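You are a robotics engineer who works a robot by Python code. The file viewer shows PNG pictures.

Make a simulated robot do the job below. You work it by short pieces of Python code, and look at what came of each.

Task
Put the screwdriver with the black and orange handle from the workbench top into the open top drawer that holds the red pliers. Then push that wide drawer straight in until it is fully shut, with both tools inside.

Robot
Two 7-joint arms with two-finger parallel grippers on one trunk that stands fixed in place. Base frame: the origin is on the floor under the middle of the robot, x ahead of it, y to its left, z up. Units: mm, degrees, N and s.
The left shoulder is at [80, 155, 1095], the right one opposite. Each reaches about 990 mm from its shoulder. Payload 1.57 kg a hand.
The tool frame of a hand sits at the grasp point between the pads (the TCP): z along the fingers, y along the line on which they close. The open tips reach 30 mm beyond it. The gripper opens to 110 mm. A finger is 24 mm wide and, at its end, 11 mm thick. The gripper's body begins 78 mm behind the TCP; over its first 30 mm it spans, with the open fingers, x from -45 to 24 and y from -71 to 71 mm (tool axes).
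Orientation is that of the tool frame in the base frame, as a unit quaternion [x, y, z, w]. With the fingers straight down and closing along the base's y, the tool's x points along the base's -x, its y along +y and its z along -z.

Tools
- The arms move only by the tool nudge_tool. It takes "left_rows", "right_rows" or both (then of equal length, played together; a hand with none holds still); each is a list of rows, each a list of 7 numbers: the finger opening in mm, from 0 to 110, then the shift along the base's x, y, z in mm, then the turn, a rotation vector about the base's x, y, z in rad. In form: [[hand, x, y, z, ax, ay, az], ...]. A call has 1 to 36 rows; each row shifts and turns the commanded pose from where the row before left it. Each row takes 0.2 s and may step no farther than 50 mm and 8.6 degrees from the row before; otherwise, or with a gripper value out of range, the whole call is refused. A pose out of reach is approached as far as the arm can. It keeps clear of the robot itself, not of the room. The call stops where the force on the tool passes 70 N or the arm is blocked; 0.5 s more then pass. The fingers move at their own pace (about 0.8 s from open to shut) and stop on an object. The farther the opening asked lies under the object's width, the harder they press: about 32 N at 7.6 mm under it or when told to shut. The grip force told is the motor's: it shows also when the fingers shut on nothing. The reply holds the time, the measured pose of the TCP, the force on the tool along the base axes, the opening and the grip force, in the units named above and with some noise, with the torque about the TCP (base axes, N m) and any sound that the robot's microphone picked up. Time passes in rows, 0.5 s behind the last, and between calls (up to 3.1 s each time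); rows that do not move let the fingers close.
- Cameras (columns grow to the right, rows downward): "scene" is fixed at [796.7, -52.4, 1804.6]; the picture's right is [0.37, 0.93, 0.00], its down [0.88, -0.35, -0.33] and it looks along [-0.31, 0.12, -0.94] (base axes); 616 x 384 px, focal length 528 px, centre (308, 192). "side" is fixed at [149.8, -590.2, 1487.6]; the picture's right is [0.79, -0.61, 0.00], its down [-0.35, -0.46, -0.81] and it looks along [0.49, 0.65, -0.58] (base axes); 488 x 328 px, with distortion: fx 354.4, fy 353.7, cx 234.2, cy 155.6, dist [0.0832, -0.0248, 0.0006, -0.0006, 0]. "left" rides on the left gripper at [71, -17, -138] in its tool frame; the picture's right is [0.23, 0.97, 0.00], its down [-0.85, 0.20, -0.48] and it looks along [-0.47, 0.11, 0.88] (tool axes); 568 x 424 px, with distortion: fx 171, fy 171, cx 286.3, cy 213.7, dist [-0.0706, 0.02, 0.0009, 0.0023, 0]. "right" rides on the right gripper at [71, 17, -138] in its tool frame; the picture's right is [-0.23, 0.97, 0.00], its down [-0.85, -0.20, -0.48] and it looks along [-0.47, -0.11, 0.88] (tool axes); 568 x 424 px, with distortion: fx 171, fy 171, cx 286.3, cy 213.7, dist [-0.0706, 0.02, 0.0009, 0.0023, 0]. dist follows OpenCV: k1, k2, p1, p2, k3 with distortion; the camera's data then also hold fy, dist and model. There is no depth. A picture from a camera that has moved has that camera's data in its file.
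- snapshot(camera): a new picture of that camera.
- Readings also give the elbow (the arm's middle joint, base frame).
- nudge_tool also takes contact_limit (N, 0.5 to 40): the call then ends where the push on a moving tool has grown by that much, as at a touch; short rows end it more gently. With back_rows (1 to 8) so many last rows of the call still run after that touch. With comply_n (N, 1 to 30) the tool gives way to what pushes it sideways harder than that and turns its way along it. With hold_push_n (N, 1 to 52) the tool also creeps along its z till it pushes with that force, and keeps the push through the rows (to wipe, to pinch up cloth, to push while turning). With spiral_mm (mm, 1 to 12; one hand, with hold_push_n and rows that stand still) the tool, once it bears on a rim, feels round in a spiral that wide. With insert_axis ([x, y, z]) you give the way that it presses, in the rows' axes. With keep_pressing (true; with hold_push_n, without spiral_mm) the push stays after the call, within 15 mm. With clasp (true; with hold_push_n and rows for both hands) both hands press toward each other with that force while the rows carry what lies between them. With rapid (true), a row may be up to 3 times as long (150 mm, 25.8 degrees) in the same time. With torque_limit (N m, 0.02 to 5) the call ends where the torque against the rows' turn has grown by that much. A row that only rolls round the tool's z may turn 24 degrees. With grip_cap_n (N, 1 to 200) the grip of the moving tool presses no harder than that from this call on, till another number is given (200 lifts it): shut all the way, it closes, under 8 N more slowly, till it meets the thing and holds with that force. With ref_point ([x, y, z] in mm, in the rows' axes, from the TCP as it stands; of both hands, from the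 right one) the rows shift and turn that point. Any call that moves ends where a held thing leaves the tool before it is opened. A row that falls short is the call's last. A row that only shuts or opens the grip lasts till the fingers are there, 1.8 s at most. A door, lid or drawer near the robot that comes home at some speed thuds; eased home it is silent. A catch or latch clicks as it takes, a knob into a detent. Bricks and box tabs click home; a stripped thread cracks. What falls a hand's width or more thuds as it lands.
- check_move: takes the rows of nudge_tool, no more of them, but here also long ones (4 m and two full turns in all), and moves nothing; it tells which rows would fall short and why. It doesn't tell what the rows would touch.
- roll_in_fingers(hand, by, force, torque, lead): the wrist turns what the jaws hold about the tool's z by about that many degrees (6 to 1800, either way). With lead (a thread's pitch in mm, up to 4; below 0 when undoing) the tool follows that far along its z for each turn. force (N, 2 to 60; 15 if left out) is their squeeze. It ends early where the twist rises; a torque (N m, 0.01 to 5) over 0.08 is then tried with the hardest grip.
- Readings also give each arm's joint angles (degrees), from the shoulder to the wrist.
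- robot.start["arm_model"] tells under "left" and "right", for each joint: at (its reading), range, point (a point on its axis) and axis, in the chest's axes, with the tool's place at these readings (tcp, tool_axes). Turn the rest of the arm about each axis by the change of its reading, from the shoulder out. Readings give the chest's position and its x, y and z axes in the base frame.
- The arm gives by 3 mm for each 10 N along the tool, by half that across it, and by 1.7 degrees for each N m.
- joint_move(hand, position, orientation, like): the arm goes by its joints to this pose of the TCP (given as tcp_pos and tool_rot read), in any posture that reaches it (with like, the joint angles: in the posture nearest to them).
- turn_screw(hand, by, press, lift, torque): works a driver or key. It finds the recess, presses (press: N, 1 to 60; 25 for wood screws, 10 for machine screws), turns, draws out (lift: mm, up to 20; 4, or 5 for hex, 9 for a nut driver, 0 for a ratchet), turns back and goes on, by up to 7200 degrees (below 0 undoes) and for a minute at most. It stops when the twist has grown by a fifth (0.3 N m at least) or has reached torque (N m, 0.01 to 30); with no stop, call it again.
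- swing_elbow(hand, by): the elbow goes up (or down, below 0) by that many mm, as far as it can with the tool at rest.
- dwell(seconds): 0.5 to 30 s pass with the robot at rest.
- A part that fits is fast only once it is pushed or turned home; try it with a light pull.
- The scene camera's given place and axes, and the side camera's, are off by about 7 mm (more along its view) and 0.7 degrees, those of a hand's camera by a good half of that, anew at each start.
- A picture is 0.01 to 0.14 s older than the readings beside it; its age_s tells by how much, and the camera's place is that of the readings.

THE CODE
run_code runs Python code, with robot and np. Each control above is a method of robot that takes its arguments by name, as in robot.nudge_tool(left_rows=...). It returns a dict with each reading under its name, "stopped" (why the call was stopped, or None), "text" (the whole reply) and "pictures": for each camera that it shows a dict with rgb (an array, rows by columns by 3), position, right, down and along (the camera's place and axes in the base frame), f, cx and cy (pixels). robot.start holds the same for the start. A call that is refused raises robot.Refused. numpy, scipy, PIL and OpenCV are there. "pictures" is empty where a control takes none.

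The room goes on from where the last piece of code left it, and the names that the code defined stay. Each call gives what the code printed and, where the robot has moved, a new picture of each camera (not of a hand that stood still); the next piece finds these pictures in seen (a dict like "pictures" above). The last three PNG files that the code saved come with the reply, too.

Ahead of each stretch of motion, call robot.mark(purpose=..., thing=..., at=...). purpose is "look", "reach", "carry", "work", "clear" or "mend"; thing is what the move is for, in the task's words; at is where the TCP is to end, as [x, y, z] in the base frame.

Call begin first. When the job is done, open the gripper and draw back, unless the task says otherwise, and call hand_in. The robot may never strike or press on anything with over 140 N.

Request:
begin()

```text
The code runs in /workdir/runs/start0.
time_s: 0.0
left_tcp_pos: [586.9, 234.9, 1169.0]
left_tool_rot: [0.001, 1.0, -0.001, -0.001]
left_force: [-0.7, 0.4, -0.3]
left_ft_torque: [-0.01, -0.03, 0.04]
left_grip_width: 110.1
left_finger_force: 0.2
left_joint angles: [0.0, 17.6, -4.3, 84.3, -8.0, 77.5, -2.5]
left_elbow: [237.2, 217.4, 1454.2]
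right_tcp_pos: [548.2, -297.5, 1113.6]
right_tool_rot: [-0.001, 1.0, 0.0, -0.001]
right_force: [-0.1, -0.2, 0.2]
right_ft_torque: [0.01, 0.02, 0.0]
right_grip_width: 110.0
right_finger_force: 0.0
right_joint angles: [11.4, 14.6, -0.7, 96.2, -9.5, 67.4, -8.6]
right_elbow: [213.7, -237.3, 1458.6]
chest position: [83.7, -0.2, 1094.7]
chest axes: [[1.0, 0.0, -0.0031], [0.0, 1.0, 0.0001], [0.0031, -0.0001, 1.0]]
at 0 s; pictures: scene, right, left, side
```

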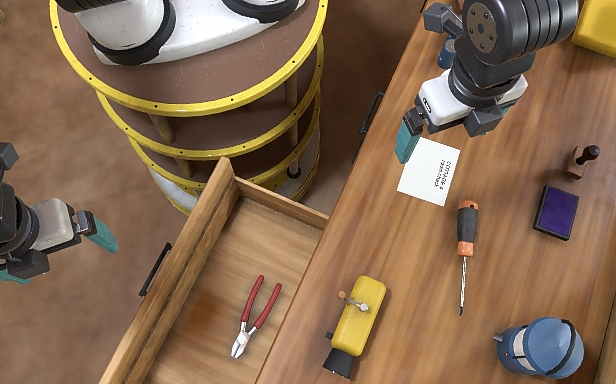

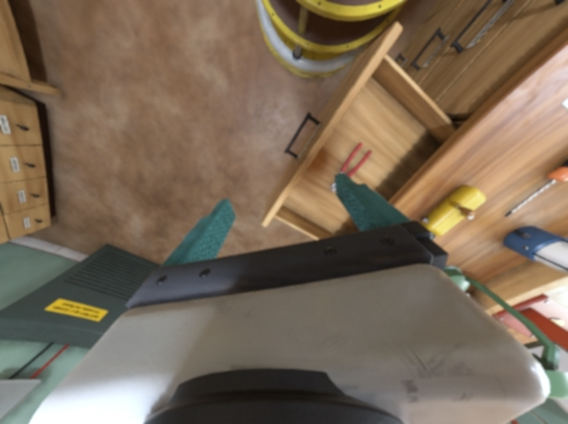

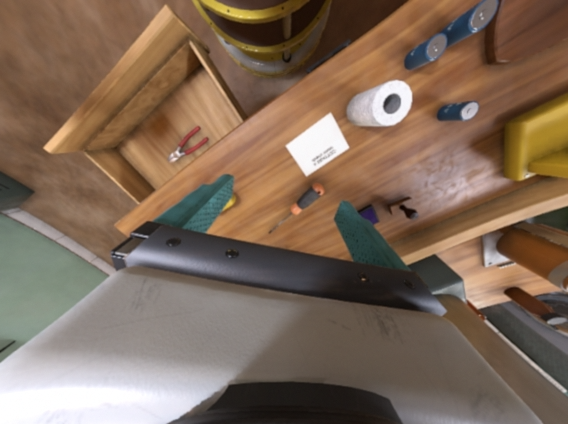

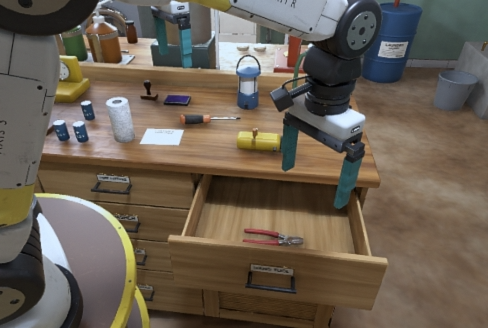

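```python
import cv2, json
from PIL import Image
from scipy.spatial.transform import Rotation as R
P=robot.start['pictures']
for k,v in P.items():
    print(k,{a:(b if a!='rgb' else b.shape) for a,b in v.items()})
print({k:v for k,v in robot.start.items() if k not in('pictures','text')})
def up(p,name,s=3,box=None):
    im=p['rgb']
    if box: im=im[box[1]:box[3],box[0]:box[2]]
    Image.fromarray(cv2.resize(np.ascontiguousarray(im),None,fx=s,fy=s,interpolation=cv2.INTER_CUBIC)).save(name)
up(P['scene'],'a.png',3);up(P['side'],'b.png',3);up(P['left'],'c.png',3)
```

```text
scene {'position': array([ 796.7,  -52.4, 1804.6]), 'right': array([0.3668, 0.9303, 0.    ]), 'down': array([ 0.8775, -0.346 , -0.332 ]), 'along': array([-0.3089,  0.1218, -0.9433]), 'f': 527.5, 'cx': 308.0, 'cy': 192.0, 'age_s': 0.089, 'rgb': (384, 616, 3)}
right {'position': array([ 478.2, -281.4, 1252.4]), 'right': array([ 0.2277,  0.9737, -0.0016]), 'down': array([ 0.8556, -0.1993,  0.4778]), 'along': array([ 0.4648, -0.1101, -0.8785]), 'f': 171.0, 'cx': 286.3, 'cy': 213.7, 'fy': 171.0, 'dist': array([-0.0706,  0.02  ,  0.0009,  0.0023,  0.    ]), 'model': 'radial', 'age_s': 0.032, 'rgb': (424, 568, 3)}
left {'position': array([ 516.1,  218.1, 1308.6]), 'right': array([-2.282e-01,  9.736e-01, -3.000e-04]), 'down': array([0.856 , 0.2008, 0.4764]), 'along': array([ 0.4638,  0.1085, -0.8792]), 'f': 171.0, 'cx': 286.3, 'cy': 213.7, 'fy': 171.0, 'dist': array([-0.0706,  0.02  ,  0.0009,  0.0023,  0.    ]), 'model': 'radial', 'age_s': 0.043, 'rgb': (424, 568, 3)}
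side {'position': array([ 149.8, -590.2, 1487.6]), 'right': array([ 0.7945, -0.6073,  0.    ]), 'down': array([-0.3532, -0.462 , -0.8135]), 'along': array([ 0.4941,  0.6463, -0.5816]), 'f': 354.4, 'cx': 234.2, 'cy': 155.6, 'fy': 353.7, 'dist': array([ 0.0832, -0.0248,  0.0006, -0.0006,  0.    ]), 'model': 'radial', 'age_s': 0.062, 'rgb': (328, 488, 3)}
{'stopped': None, 'time_s': 0.0, 'left_tcp_pos': [586.9, 234.9, 1169.0], 'left_tool_rot': [0.001, 1.0, -0.001, -0.001], 'left_force': [-0.7, 0.4, -0.3], 'left_ft_torque': [-0.01, -0.03, 0.04], 'left_grip_width': 110.1, 'left_finger_force': 0.2, 'left_joint angles': [0.0, 17.6, -4.3, 84.3, -8.0, 77.5, -2.5], 'left_elbow': [237.2, 217.4, 1454.2], 'right_tcp_pos': [548.2, -297.5, 1113.6], 'right_tool_rot': [-0.001, 1.0, 0.0, -0.001], 'right_force': [-0.1, -0.2, 0.2], 'right_ft_torque': [0.01, 0.02, 0.0], 'right_grip_width': 110.0, 'right_finger_force': 0.0, 'right_joint angles': [11.4, 14.6, -0.7, 96.2, -9.5, 67.4, -8.6], 'right_elbow': [213.7, -237.3, 1458.6], 'chest position': [83.7, -0.2, 1094.7], 'chest axes': [[1.0, 0.0, -0.0031], [0.0, 1.0, 0.0001], [0.0031, -0.0001, 1.0]], 'arm_model': {'left': {'at': [0.03, 17.65, -4.33, 84.27, -8.01, 77.46, -2.46], 'range': [[-129.0, 129.0], [-84.0, 118.0], [-147.0, 147.0], [2.0, 147.0], [-164.0, 164.0], [-115.0, 115.0], [-172.0, 172.0]], 'point': [[-2.9, 131.2, -147.7], [-3.4, 155.2, 0.3], [31.9, 173.0, 111.1], [151.0, 215.8, 357.8], [267.5, 226.2, 371.5], [498.4, 236.1, 321.3], [498.8, 236.1, 251.3]], 'axis': [[-0.003, 0.1594, 0.9872], [0.0, 0.9872, -0.1594], [-0.3002, -0.1521, -0.9417], [-0.072, 0.988, -0.1366], [-0.9764, -0.0418, 0.2121], [-0.0429, 0.9991, -0.0004], [-0.0052, 0.0002, 1.0]], 'slides': [False, False, False, False, False, False, False], 'tcp': [499.7, 236.1, 78.3],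 'tool_axes': [[-1.0, 0.0, -0.0052], [0.0, 1.0, -0.0002], [0.0052, -0.0002, -1.0]]}, 'right': {'at': [11.41, 14.64, -0.7, 96.16, -9.49, 67.43, -8.57], 'range': [[-129.0, 129.0], [-84.0, 118.0], [-147.0, 147.0], [2.0, 147.0], [-164.0, 164.0], [-115.0, 115.0], [-172.0, 172.0]], 'point': [[-2.9, -131.0, -147.7], [-3.4, -154.8, 0.4], [25.4, -178.8, 111.9], [129.1, -240.8, 361.4], [244.3, -264.6, 354.4], [460.7, -297.1, 264.8], [461.0, -297.1, 194.8]], 'axis': [[0.003, 0.1592, -0.9872], [0.1973, 0.9678, 0.1566], [0.2449, -0.2033, 0.948], [0.2089, 0.9659, 0.1532], [0.915, -0.1377, -0.3791], [0.1491, 0.9888, 0.0006], [0.0051, -0.0001, -1.0]], 'slides': [False, False, False, False, False, False, False], 'tcp': [461.9, -297.2, 21.8], 'tool_axes': [[-1.0, 0.0001, -0.0051], [0.0001, 1.0, -0.0001], [0.0051, -0.0001, -1.0]]}}}
at 0 s; pictures: a.png, b.png, c.png
```

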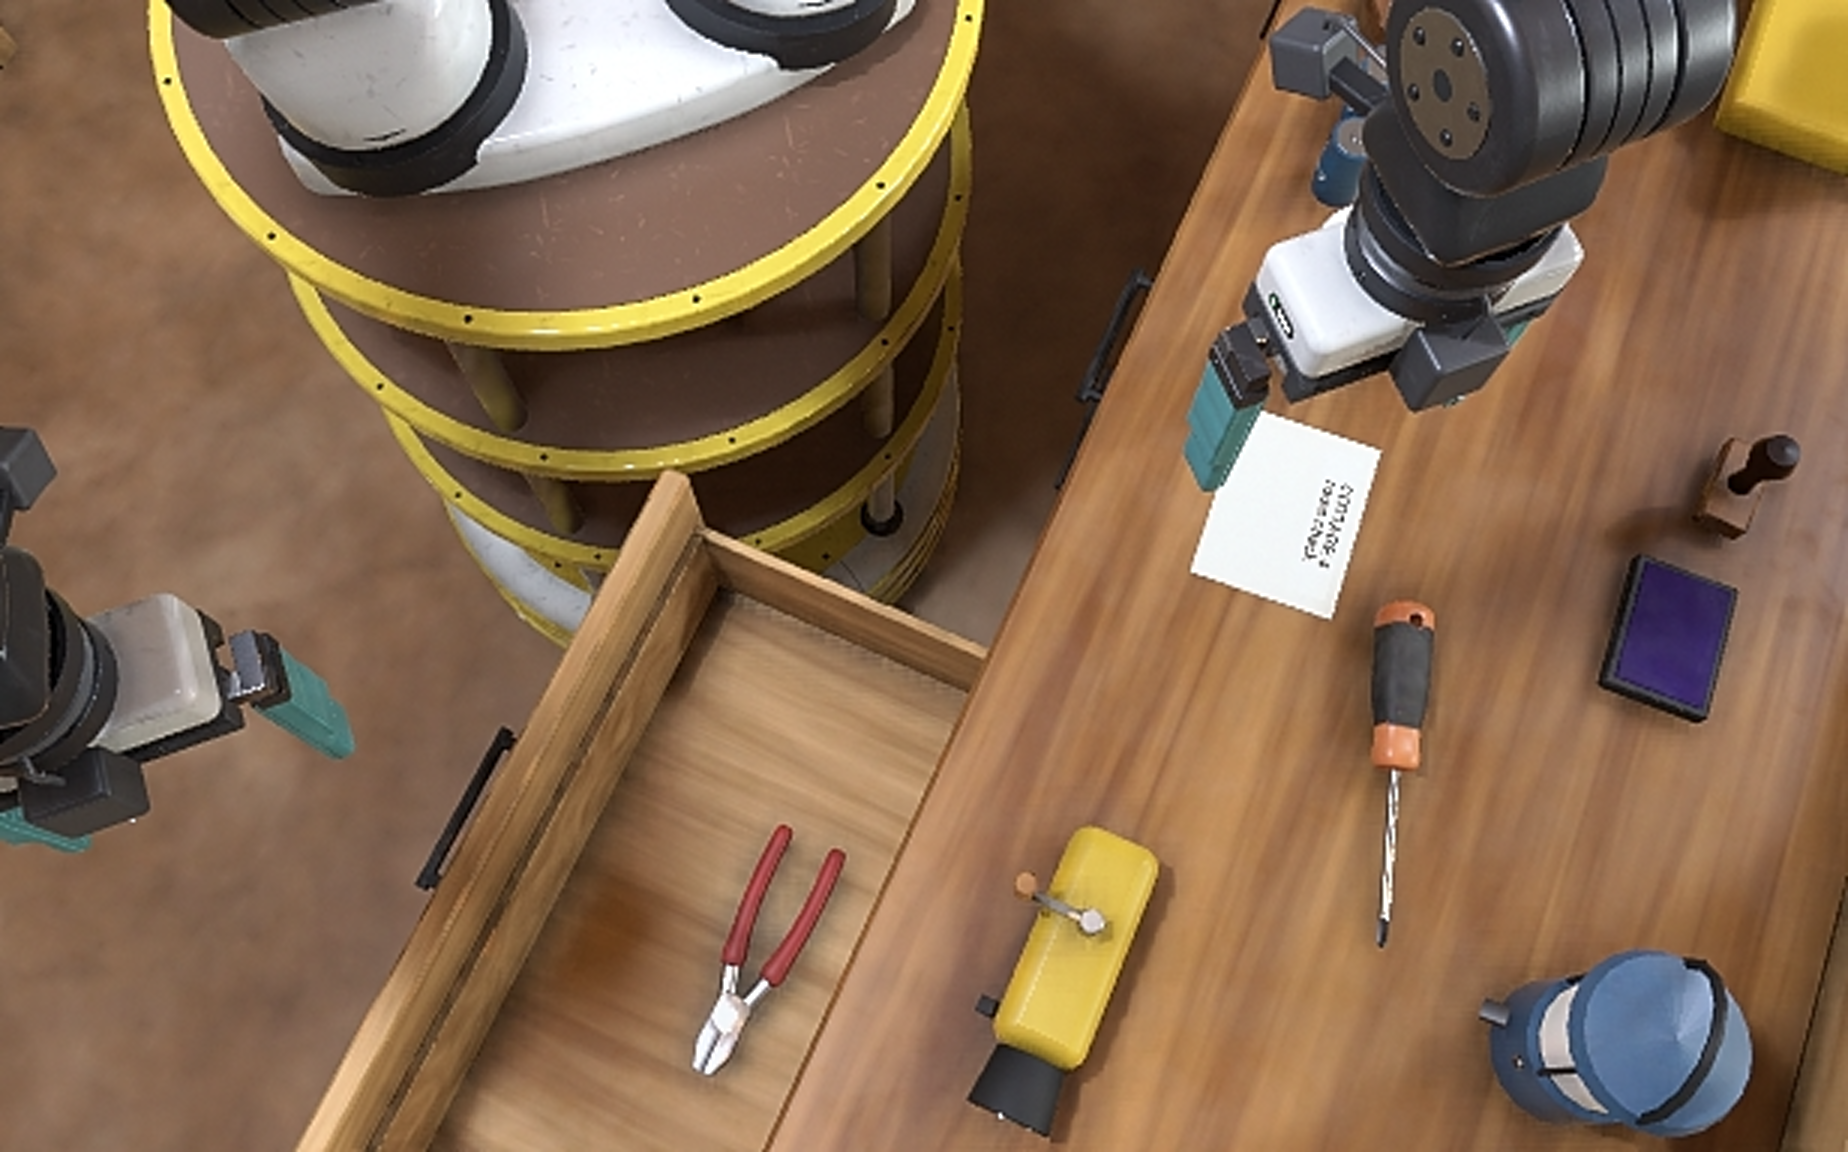

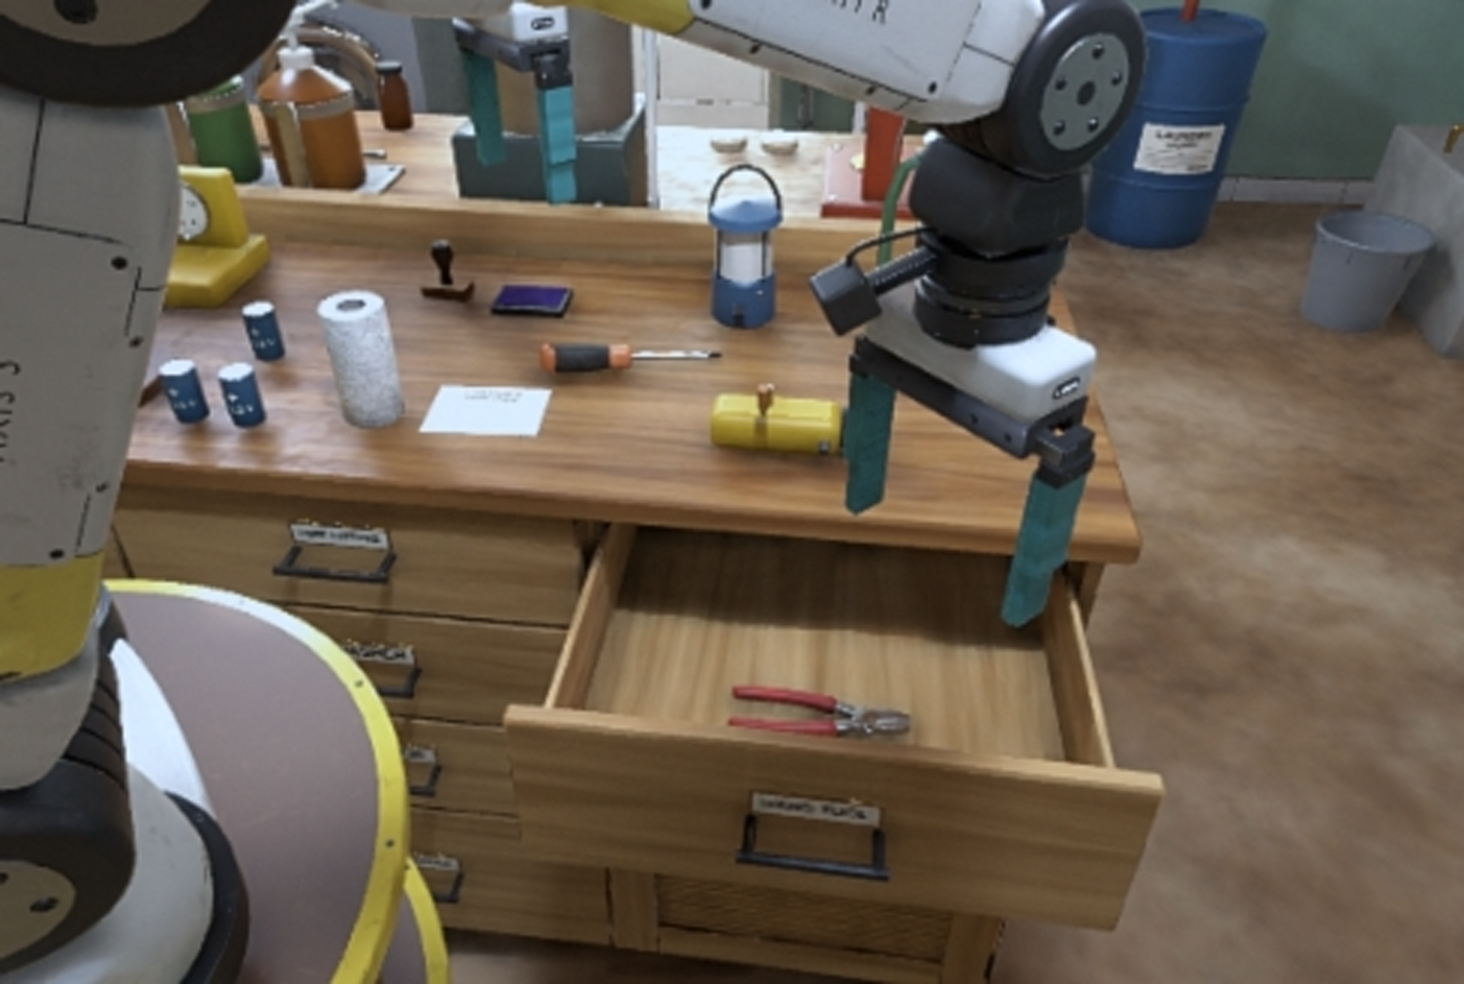

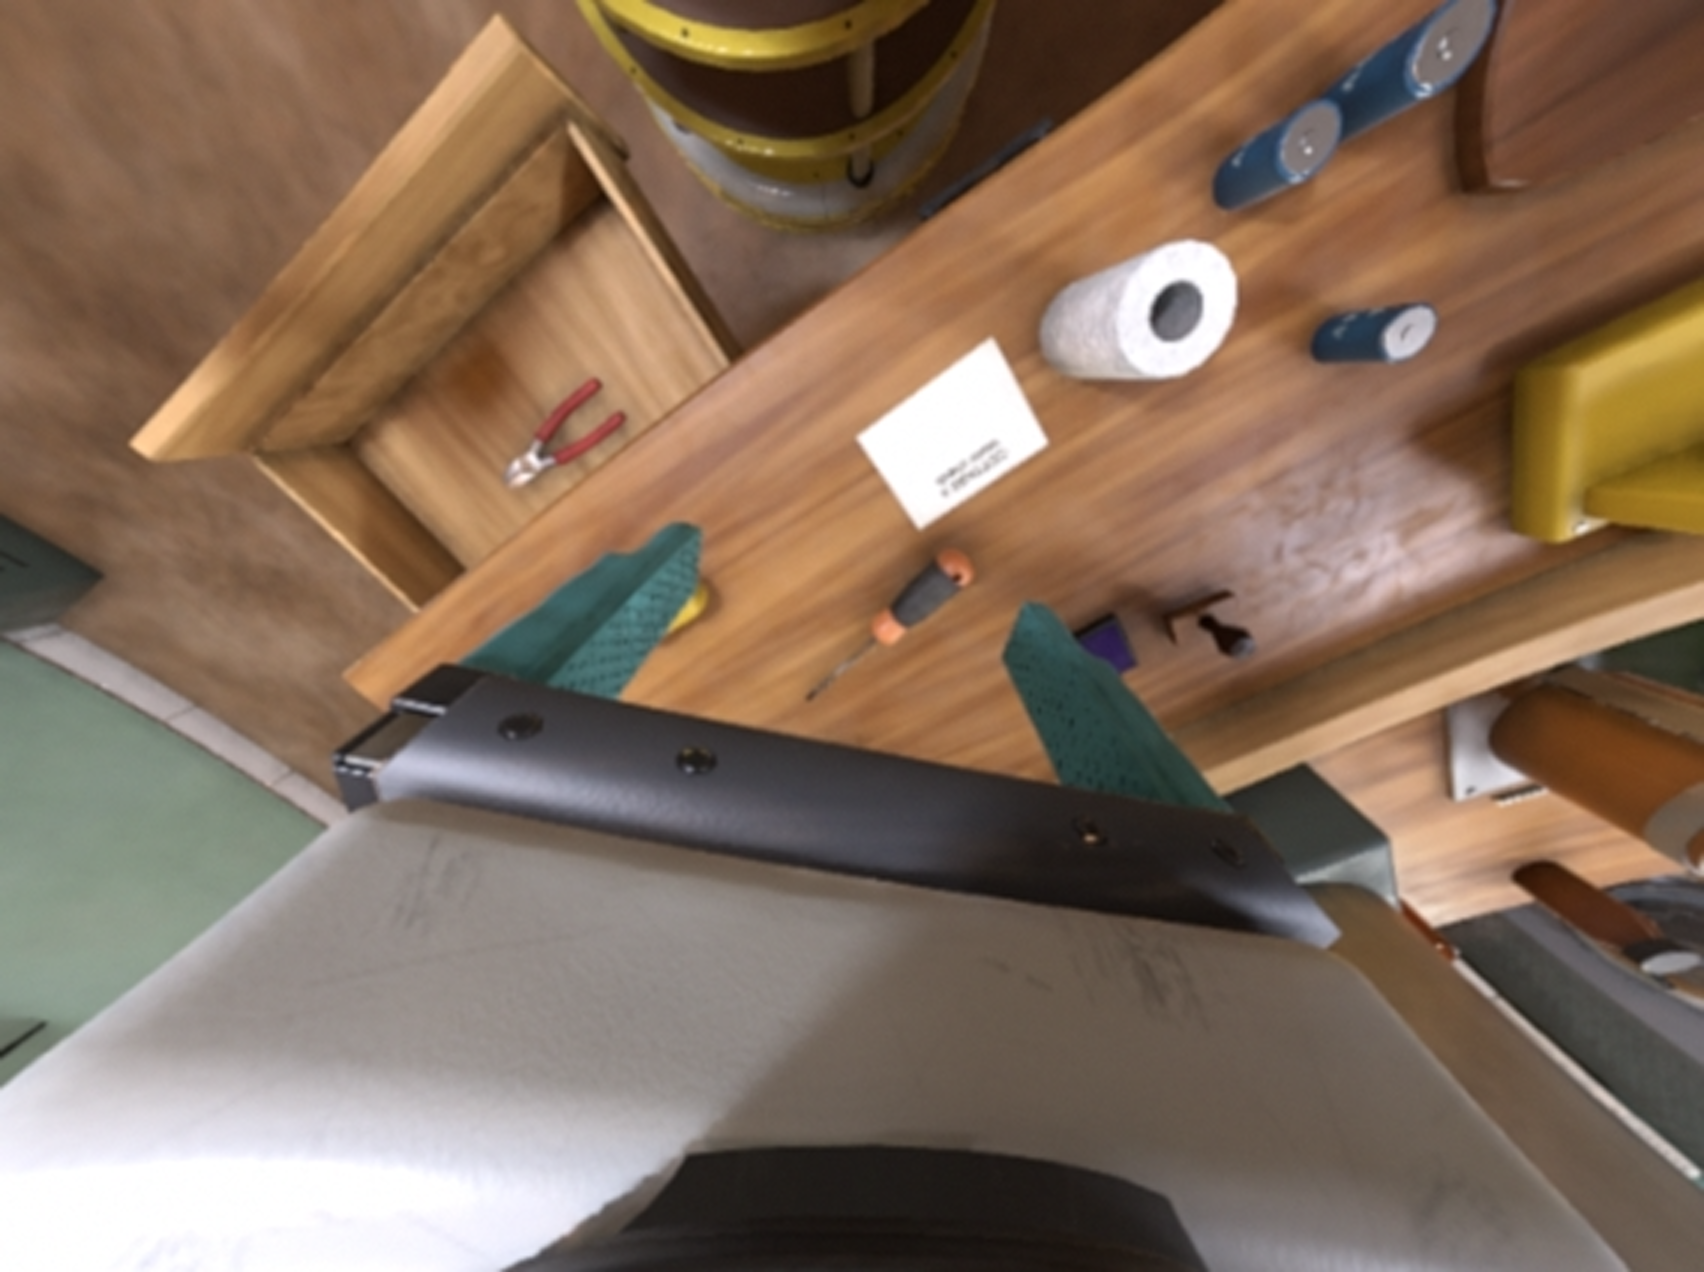

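```python
def K(p): return np.array([[p['f'],0,p['cx']],[0,p.get('fy',p['f']),p['cy']],[0,0,1.]])
def D(p): return np.array(p.get('dist',np.zeros(5)),float)
def ray(p,uv):
    n=cv2.undistortPointsIter(np.array([[uv]],float),K(p),D(p),None,None,(3,100,1e-9))[0,0]
    d=n[0]*np.array(p['right'])+n[1]*np.array(p['down'])+np.array(p['along'])
    return np.array(p['position'],float),d/np.linalg.norm(d)
def proj(p,X):
    X=np.atleast_2d(np.array(X,float))-p['position']
    c=np.stack([X@p['right'],X@p['down'],X@p['along']],1)
    return cv2.projectPoints(c,np.zeros(3),np.zeros(3),K(p),D(p))[0][:,0]
def onz(p,uv,z):
    o,d=ray(p,uv); return o+d*(z-o[2])/d[2]
def tri(obs):
    A=np.zeros((3,3));b=np.zeros(3);rs=[ray(p,uv) for p,uv in obs]
    for o,d in rs:
        M=np.eye(3)-np.outer(d,d);A+=M;b+=M@o
    X=np.linalg.solve(A,b)
    return X.round(1),[round(float(np.linalg.norm(np.cross(X-o,d))),1) for o,d in rs]
def u3(x,y,s=3,o=(0,0)): return ((x+.5)/s-.5+o[0],(y+.5)/s-.5+o[1])
sc,si,le,ri=P['scene'],P['side'],P['left'],P['right']
pts={'paper fl':[(sc,(1192,571)),(si,(536,435)),(le,(857,438))],
'paper br':[(sc,(1332,619)),(si,(552,390)),(le,(920,529))],
'paper bl':[(sc,(1381,451)),(si,(441,386)),(le,(1048,441))],
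'tip':[(sc,(1381,945)),(si,(721,355)),(le,(809,698))],
'butt':[(sc,(1406,603)),(si,(540,357)),(le,(965,556))],
'neck':[(sc,(1395,769)),(si,(632,356)),(le,(877,640))],
'drawer front corner near':[(sc,(667,470)),(si,(506,716)),(le,(499,14))],
'drawer front corner far':[(si,(1163,791)),(le,(130,444))],
'plier tip':[(sc,(704,1073)),(si,(909,721)),(le,(508,483))],
'plier h1':[(sc,(785,828)),(si,(729,722)),(le,(598,381))],
'plier h2':[(sc,(838,851)),(si,(734,691)),(le,(624,416))],
'bench corner':[(si,(1141,542)),(le,(345,677))],
}
for k,v in pts.items(): print(k,tri([(p,u3(*uv)) for p,uv in v]))
up(ri,'a.png',4,(230,0,568,280))
up(si,'b.png',6,(150,160,400,328))
up(sc,'c.png',8,(420,180,520,330))
```

```text
paper fl (array([558.4, 222.7, 890.5]), [5.6, 1.0, 6.1])
paper br (array([616.7, 289.3, 890.2]), [5.2, 1.4, 6.2])
paper bl (array([526.7, 367.6, 889.7]), [4.2, 1.2, 5.1])
tip (array([800.3, 228.8, 896.8]), [6.4, 0.7, 7.0])
butt (array([626.3, 327.8, 909.6]), [4.4, 1.0, 5.1])
neck (array([715. , 277.2, 905.9]), [5.6, 3.5, 8.3])
drawer front corner near (array([364.7, -56. , 856.1]), [8.6, 2.9, 7.0])
drawer front corner far (array([ 708.9, -396.9,  853.1]), [0.7, 0.7])
plier tip (array([ 714.2, -168.1,  709.4]), [8.9, 1.1, 8.4])
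plier h1 (array([581. , -63.7, 705. ]), [9.3, 1.4, 8.7])
plier h2 (array([610.2, -34.8, 703.7]), [10.1, 1.2, 9.8])
bench corner (array([ 900.7, -242.2,  884.6]), [1.0, 1.0])
at 0 s; pictures: a.png, b.png, c.png
```

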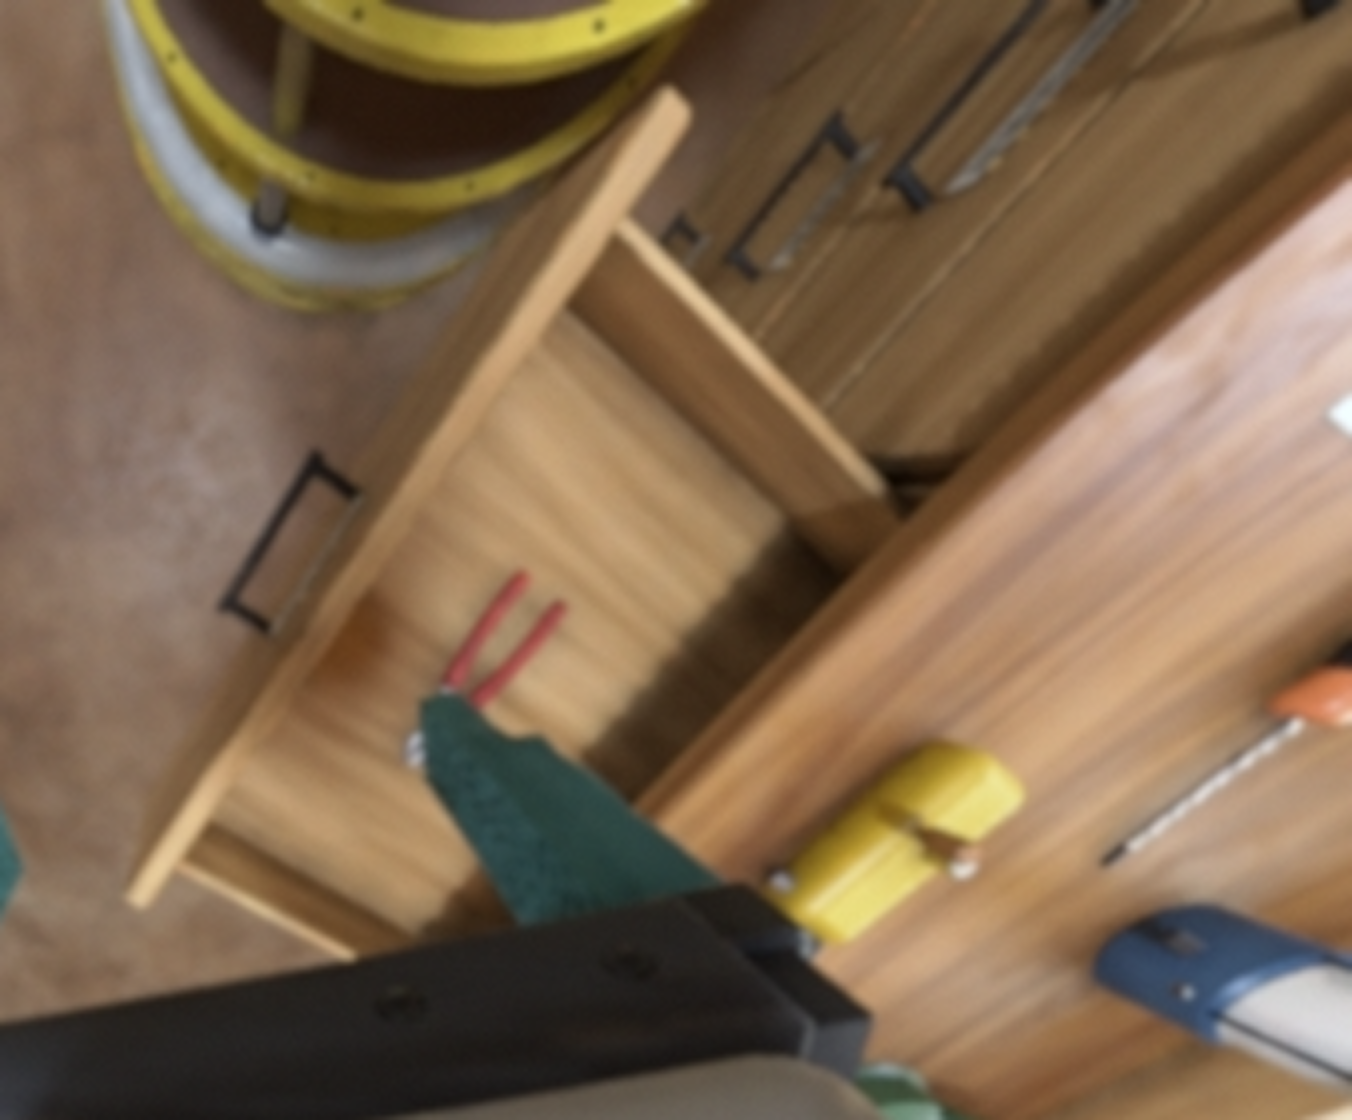

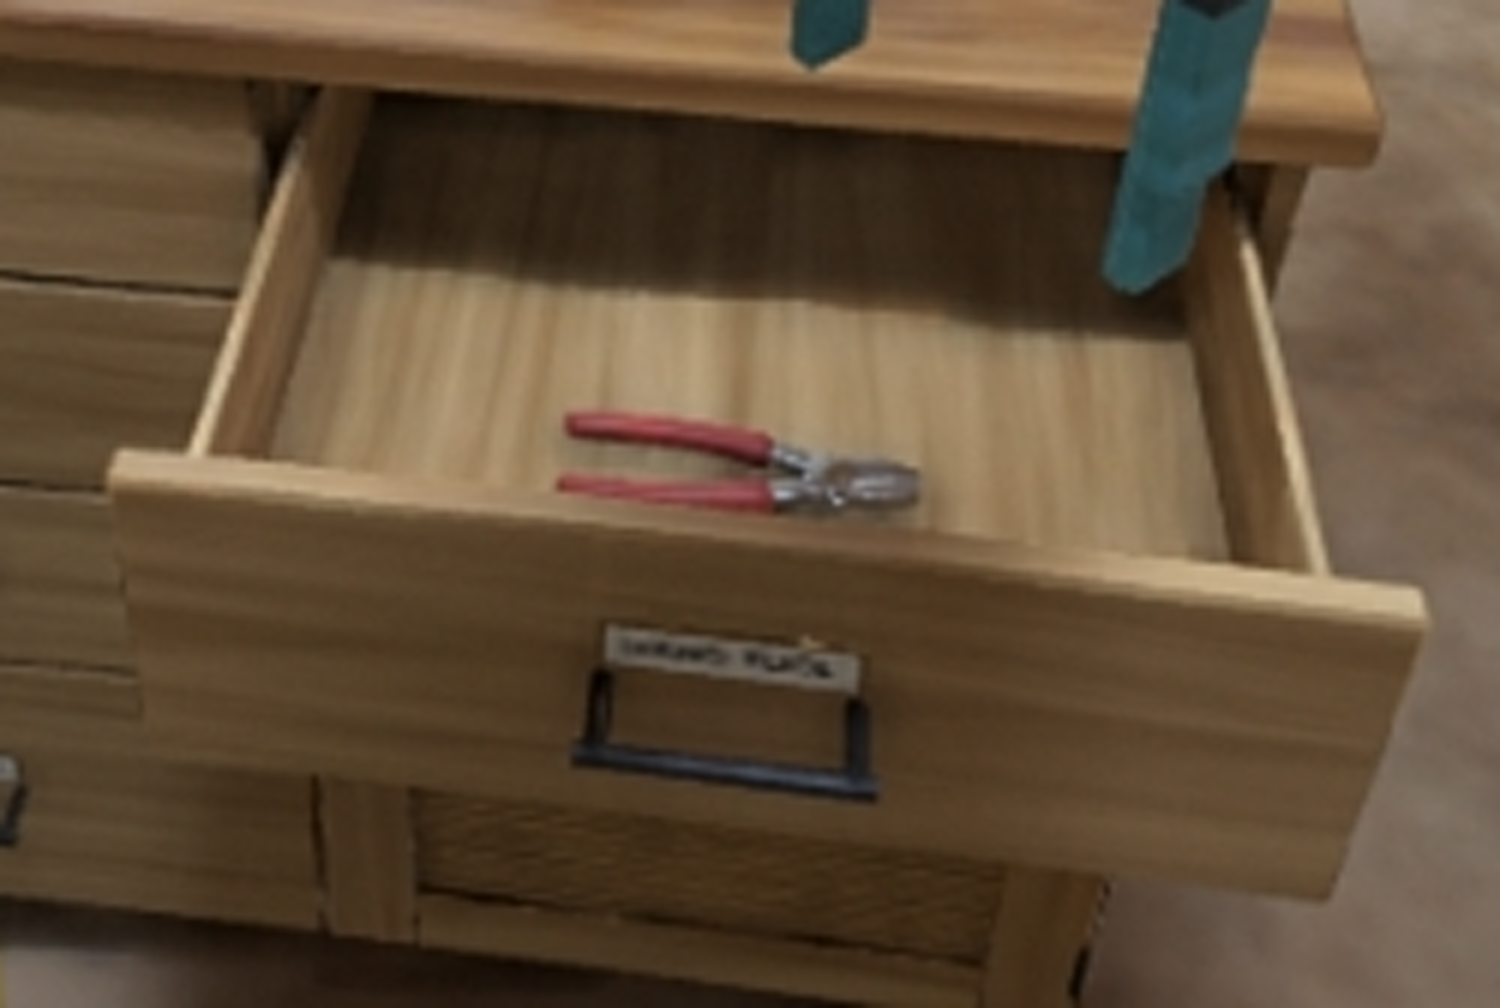

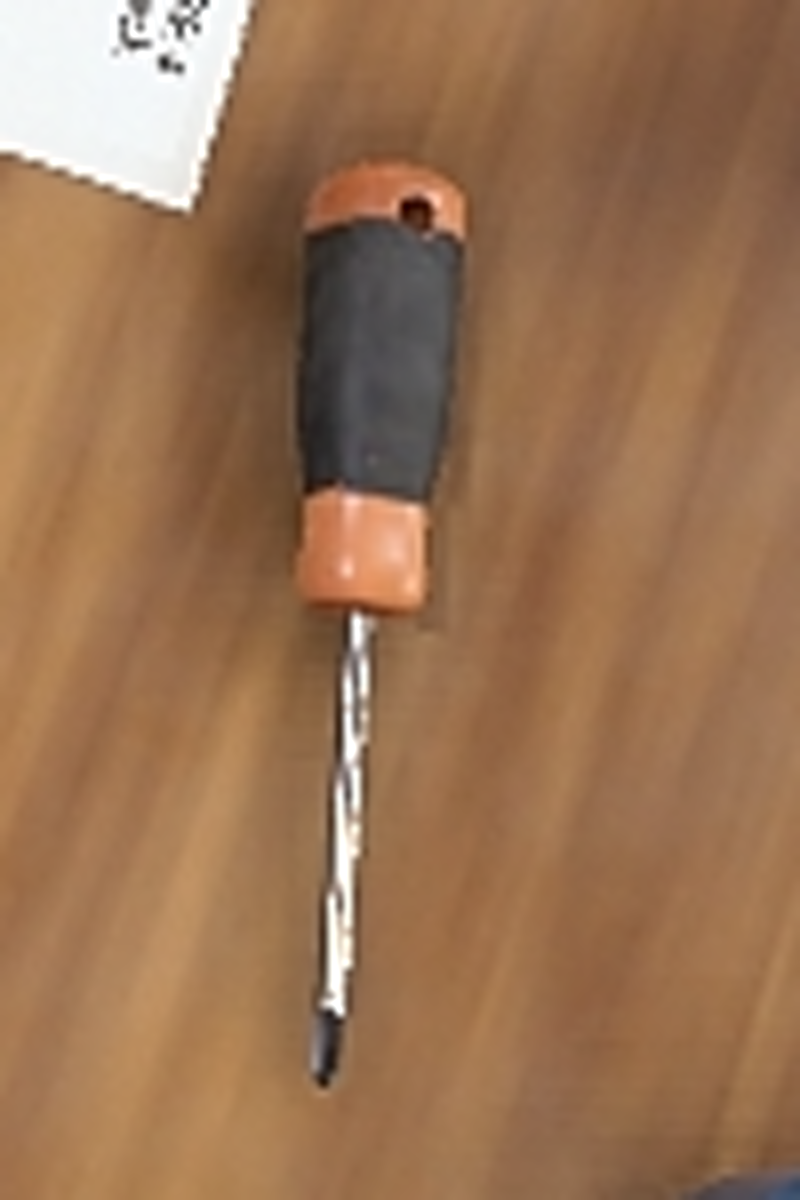

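```python
from scipy.optimize import least_squares
r4=lambda x,y:u3(x,y,4,(230,0)); s6=lambda x,y:u3(x,y,6,(150,160)); c8=lambda x,y:u3(x,y,8,(420,180))
OB={'paper fl':{'sc':u3(1192,571),'si':u3(536,435),'le':u3(857,438),'ri':r4(1329,412)},
'paper br':{'sc':u3(1332,619),'si':u3(552,390),'le':u3(920,529)},
'paper bl':{'sc':u3(1381,451),'si':u3(441,386),'le':u3(1048,441)},
'paper f2':{'si':u3(419,432),'le':u3(992,337)},
'tip':{'sc':c8(321,1086),'si':u3(721,355),'le':u3(809,698),'ri':r4(1102,864)},
'neck':{'sc':c8(363,610),'si':u3(632,356),'ri':r4(1303,720)},
'dnear':{'sc':u3(667,470),'si':s6(109,472),'le':u3(499,14),'ri':r4(668,84)},
'dfar':{'si':s6(1429,622),'le':u3(130,444),'ri':r4(126,897)},
'pl tip':{'sc':u3(704,1073),'si':s6(918,483),'le':u3(508,483)},
'pl h1':{'sc':u3(785,828),'si':s6(558,484),'le':u3(598,381),'ri':r4(524,573)},
'pl h2':{'sc':u3(838,851),'si':s6(567,423),'le':u3(624,416),'ri':r4(564,604)},
'bench corner':{'si':s6(1384,130),'le':u3(345,677)},
'hnear':{'sc':u3(507,730),'si':s6(573,752),'ri':r4(319,453)},
'hfar':{'sc':u3(423,886),'si':s6(878,787),'ri':r4(222,611)},
'floor near':{'sc':u3(720,588),'ri':r4(566,307)},
'side near':{'sc':u3(706,533),'ri':r4(620,226),'le':u3(570,124)},
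'side far':{'ri':r4(180,864),'le':u3(254,459)},
}
C={'sc':sc,'si':si,'le':le,'ri':ri}
def adj(p,x):
    q=dict(p);Rm=R.from_rotvec(np.radians(x[3:6])).as_matrix()
    q['position']=p['position']+x[:3]
    for k in('right','down','along'): q[k]=Rm@p[k]
    return q
names=list(OB); X0=np.array([tri([(C[c],uv) for c,uv in OB[n].items()])[0] for n in names])
sig={'sc':(5,.45),'si':(5,.45),'le':(2.5,.28),'ri':(2.5,.28)}
def res(x):
    cs={c:adj(C[c],x[6*i:6*i+6]) for i,c in enumerate(C)};X=x[24:].reshape(-1,3);r=[]
    for i,c in enumerate(C): r+=list(x[6*i:6*i+3]/sig[c][0])+list(x[6*i+3:6*i+6]/sig[c][1])
    for n,Xn in zip(names,X):
        for c,uv in OB[n].items(): r+=list((proj(cs[c],Xn)[0]-uv)/.5)
    return np.array(r)
s=least_squares(res,np.r_[np.zeros(24),X0.ravel()])
print(s.cost,s.x[:24].reshape(4,6).round(2))
CS={c:adj(C[c],s.x[6*i:6*i+6]) for i,c in enumerate(C)};camx=s.x[:24].reshape(4,6)
W=dict(zip(names,s.x[24:].reshape(-1,3)))
for n in names: print(n,W[n].round(1))
print('butt',tri([(CS['sc'],c8(388,162)),(CS['si'],u3(540,357))]))
for n,uv in [('e1',(765,1150)),('e2',(985,655)),('e3',(1280,10))]: print(n,onz(CS['sc'],u3(*uv),W['paper fl'][2]))
for uv in [(300,380),(458,380),(305,235),(467,235),(303,495),(432,500)]: print(uv,onz(CS['sc'],c8(*uv),905).round(1))
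# overlay finger tips
def overlay(p,pts,name,s=3,box=None):
    im=cv2.resize(p['rgb'],None,fx=s,fy=s,interpolation=cv2.INTER_CUBIC).copy()
    for uv in proj(p,pts):
        cv2.circle(im,(int((uv[0]+.5)*s),int((uv[1]+.5)*s)),3,(255,0,255),-1)
    if box: im=im[box[1]*s:box[3]*s,box[0]*s:box[2]*s]
    Image.fromarray(im).save(name)
tp=[np.array(robot.start[h+'_tcp_pos'])+[dx,dy,-30] for h in('left','right') for dx in(-12,12) for dy in(-66,-55,55,66)]
overlay(CS['sc'],tp,'a.png');overlay(CS['si'],tp,'b.png');overlay(CS['le'],tp[:8],'c.png')
```

```text
25.80101184263689 [[ 1.45  1.32  0.66  0.23 -0.66  0.38]
 [-5.21 -2.61  1.95 -0.22  0.01 -0.29]
 [ 0.14 -1.96 -1.32 -0.12  0.23 -0.03]
 [ 0.8   2.28  0.66  0.26  0.01  0.06]]
paper fl [561.9 224.5 882.9]
paper br [621.3 292.6 880.6]
paper bl [530.1 372.  879.2]
paper f2 [470.9 303.6 880.1]
tip [808.6 231.3 885.7]
neck [720.1 282.6 893.5]
dnear [365.9 -56.3 849.7]
dfar [ 708.4 -403.7  849.7]
pl tip [ 721.4 -170.2  697.5]
pl h1 [585.5 -64.9 693.6]
pl h2 [614.8 -35.4 692.6]
bench corner [ 902.4 -249.8  878.6]
hnear [ 469.9 -216.3  763.4]
hfar [ 550.9 -297.1  764. ]
floor near [421.2 -51.7 743.9]
side near [396.  -46.1 792. ]
side far [ 720.3 -370.9  792.6]
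butt (array([630.7, 331.2, 900.6]), [0.8, 0.8])
e1 [ 784.90654854 -131.99390362  882.91969137]
e2 [566.56609506  85.35377117 882.91969137]
e3 [203.34608415 454.48731024 882.91969137]
(300, 380) [669.4 288.9 905. ]
(458, 380) [681.9 321.6 905. ]
(305, 235) [639.6 304.9 905. ]
(467, 235) [652.6 338.8 905. ]
(303, 495) [693.  277.9 905. ]
(432, 500) [704.2 303.9 905. ]
at 0 s; pictures: a.png, b.png, c.png
```

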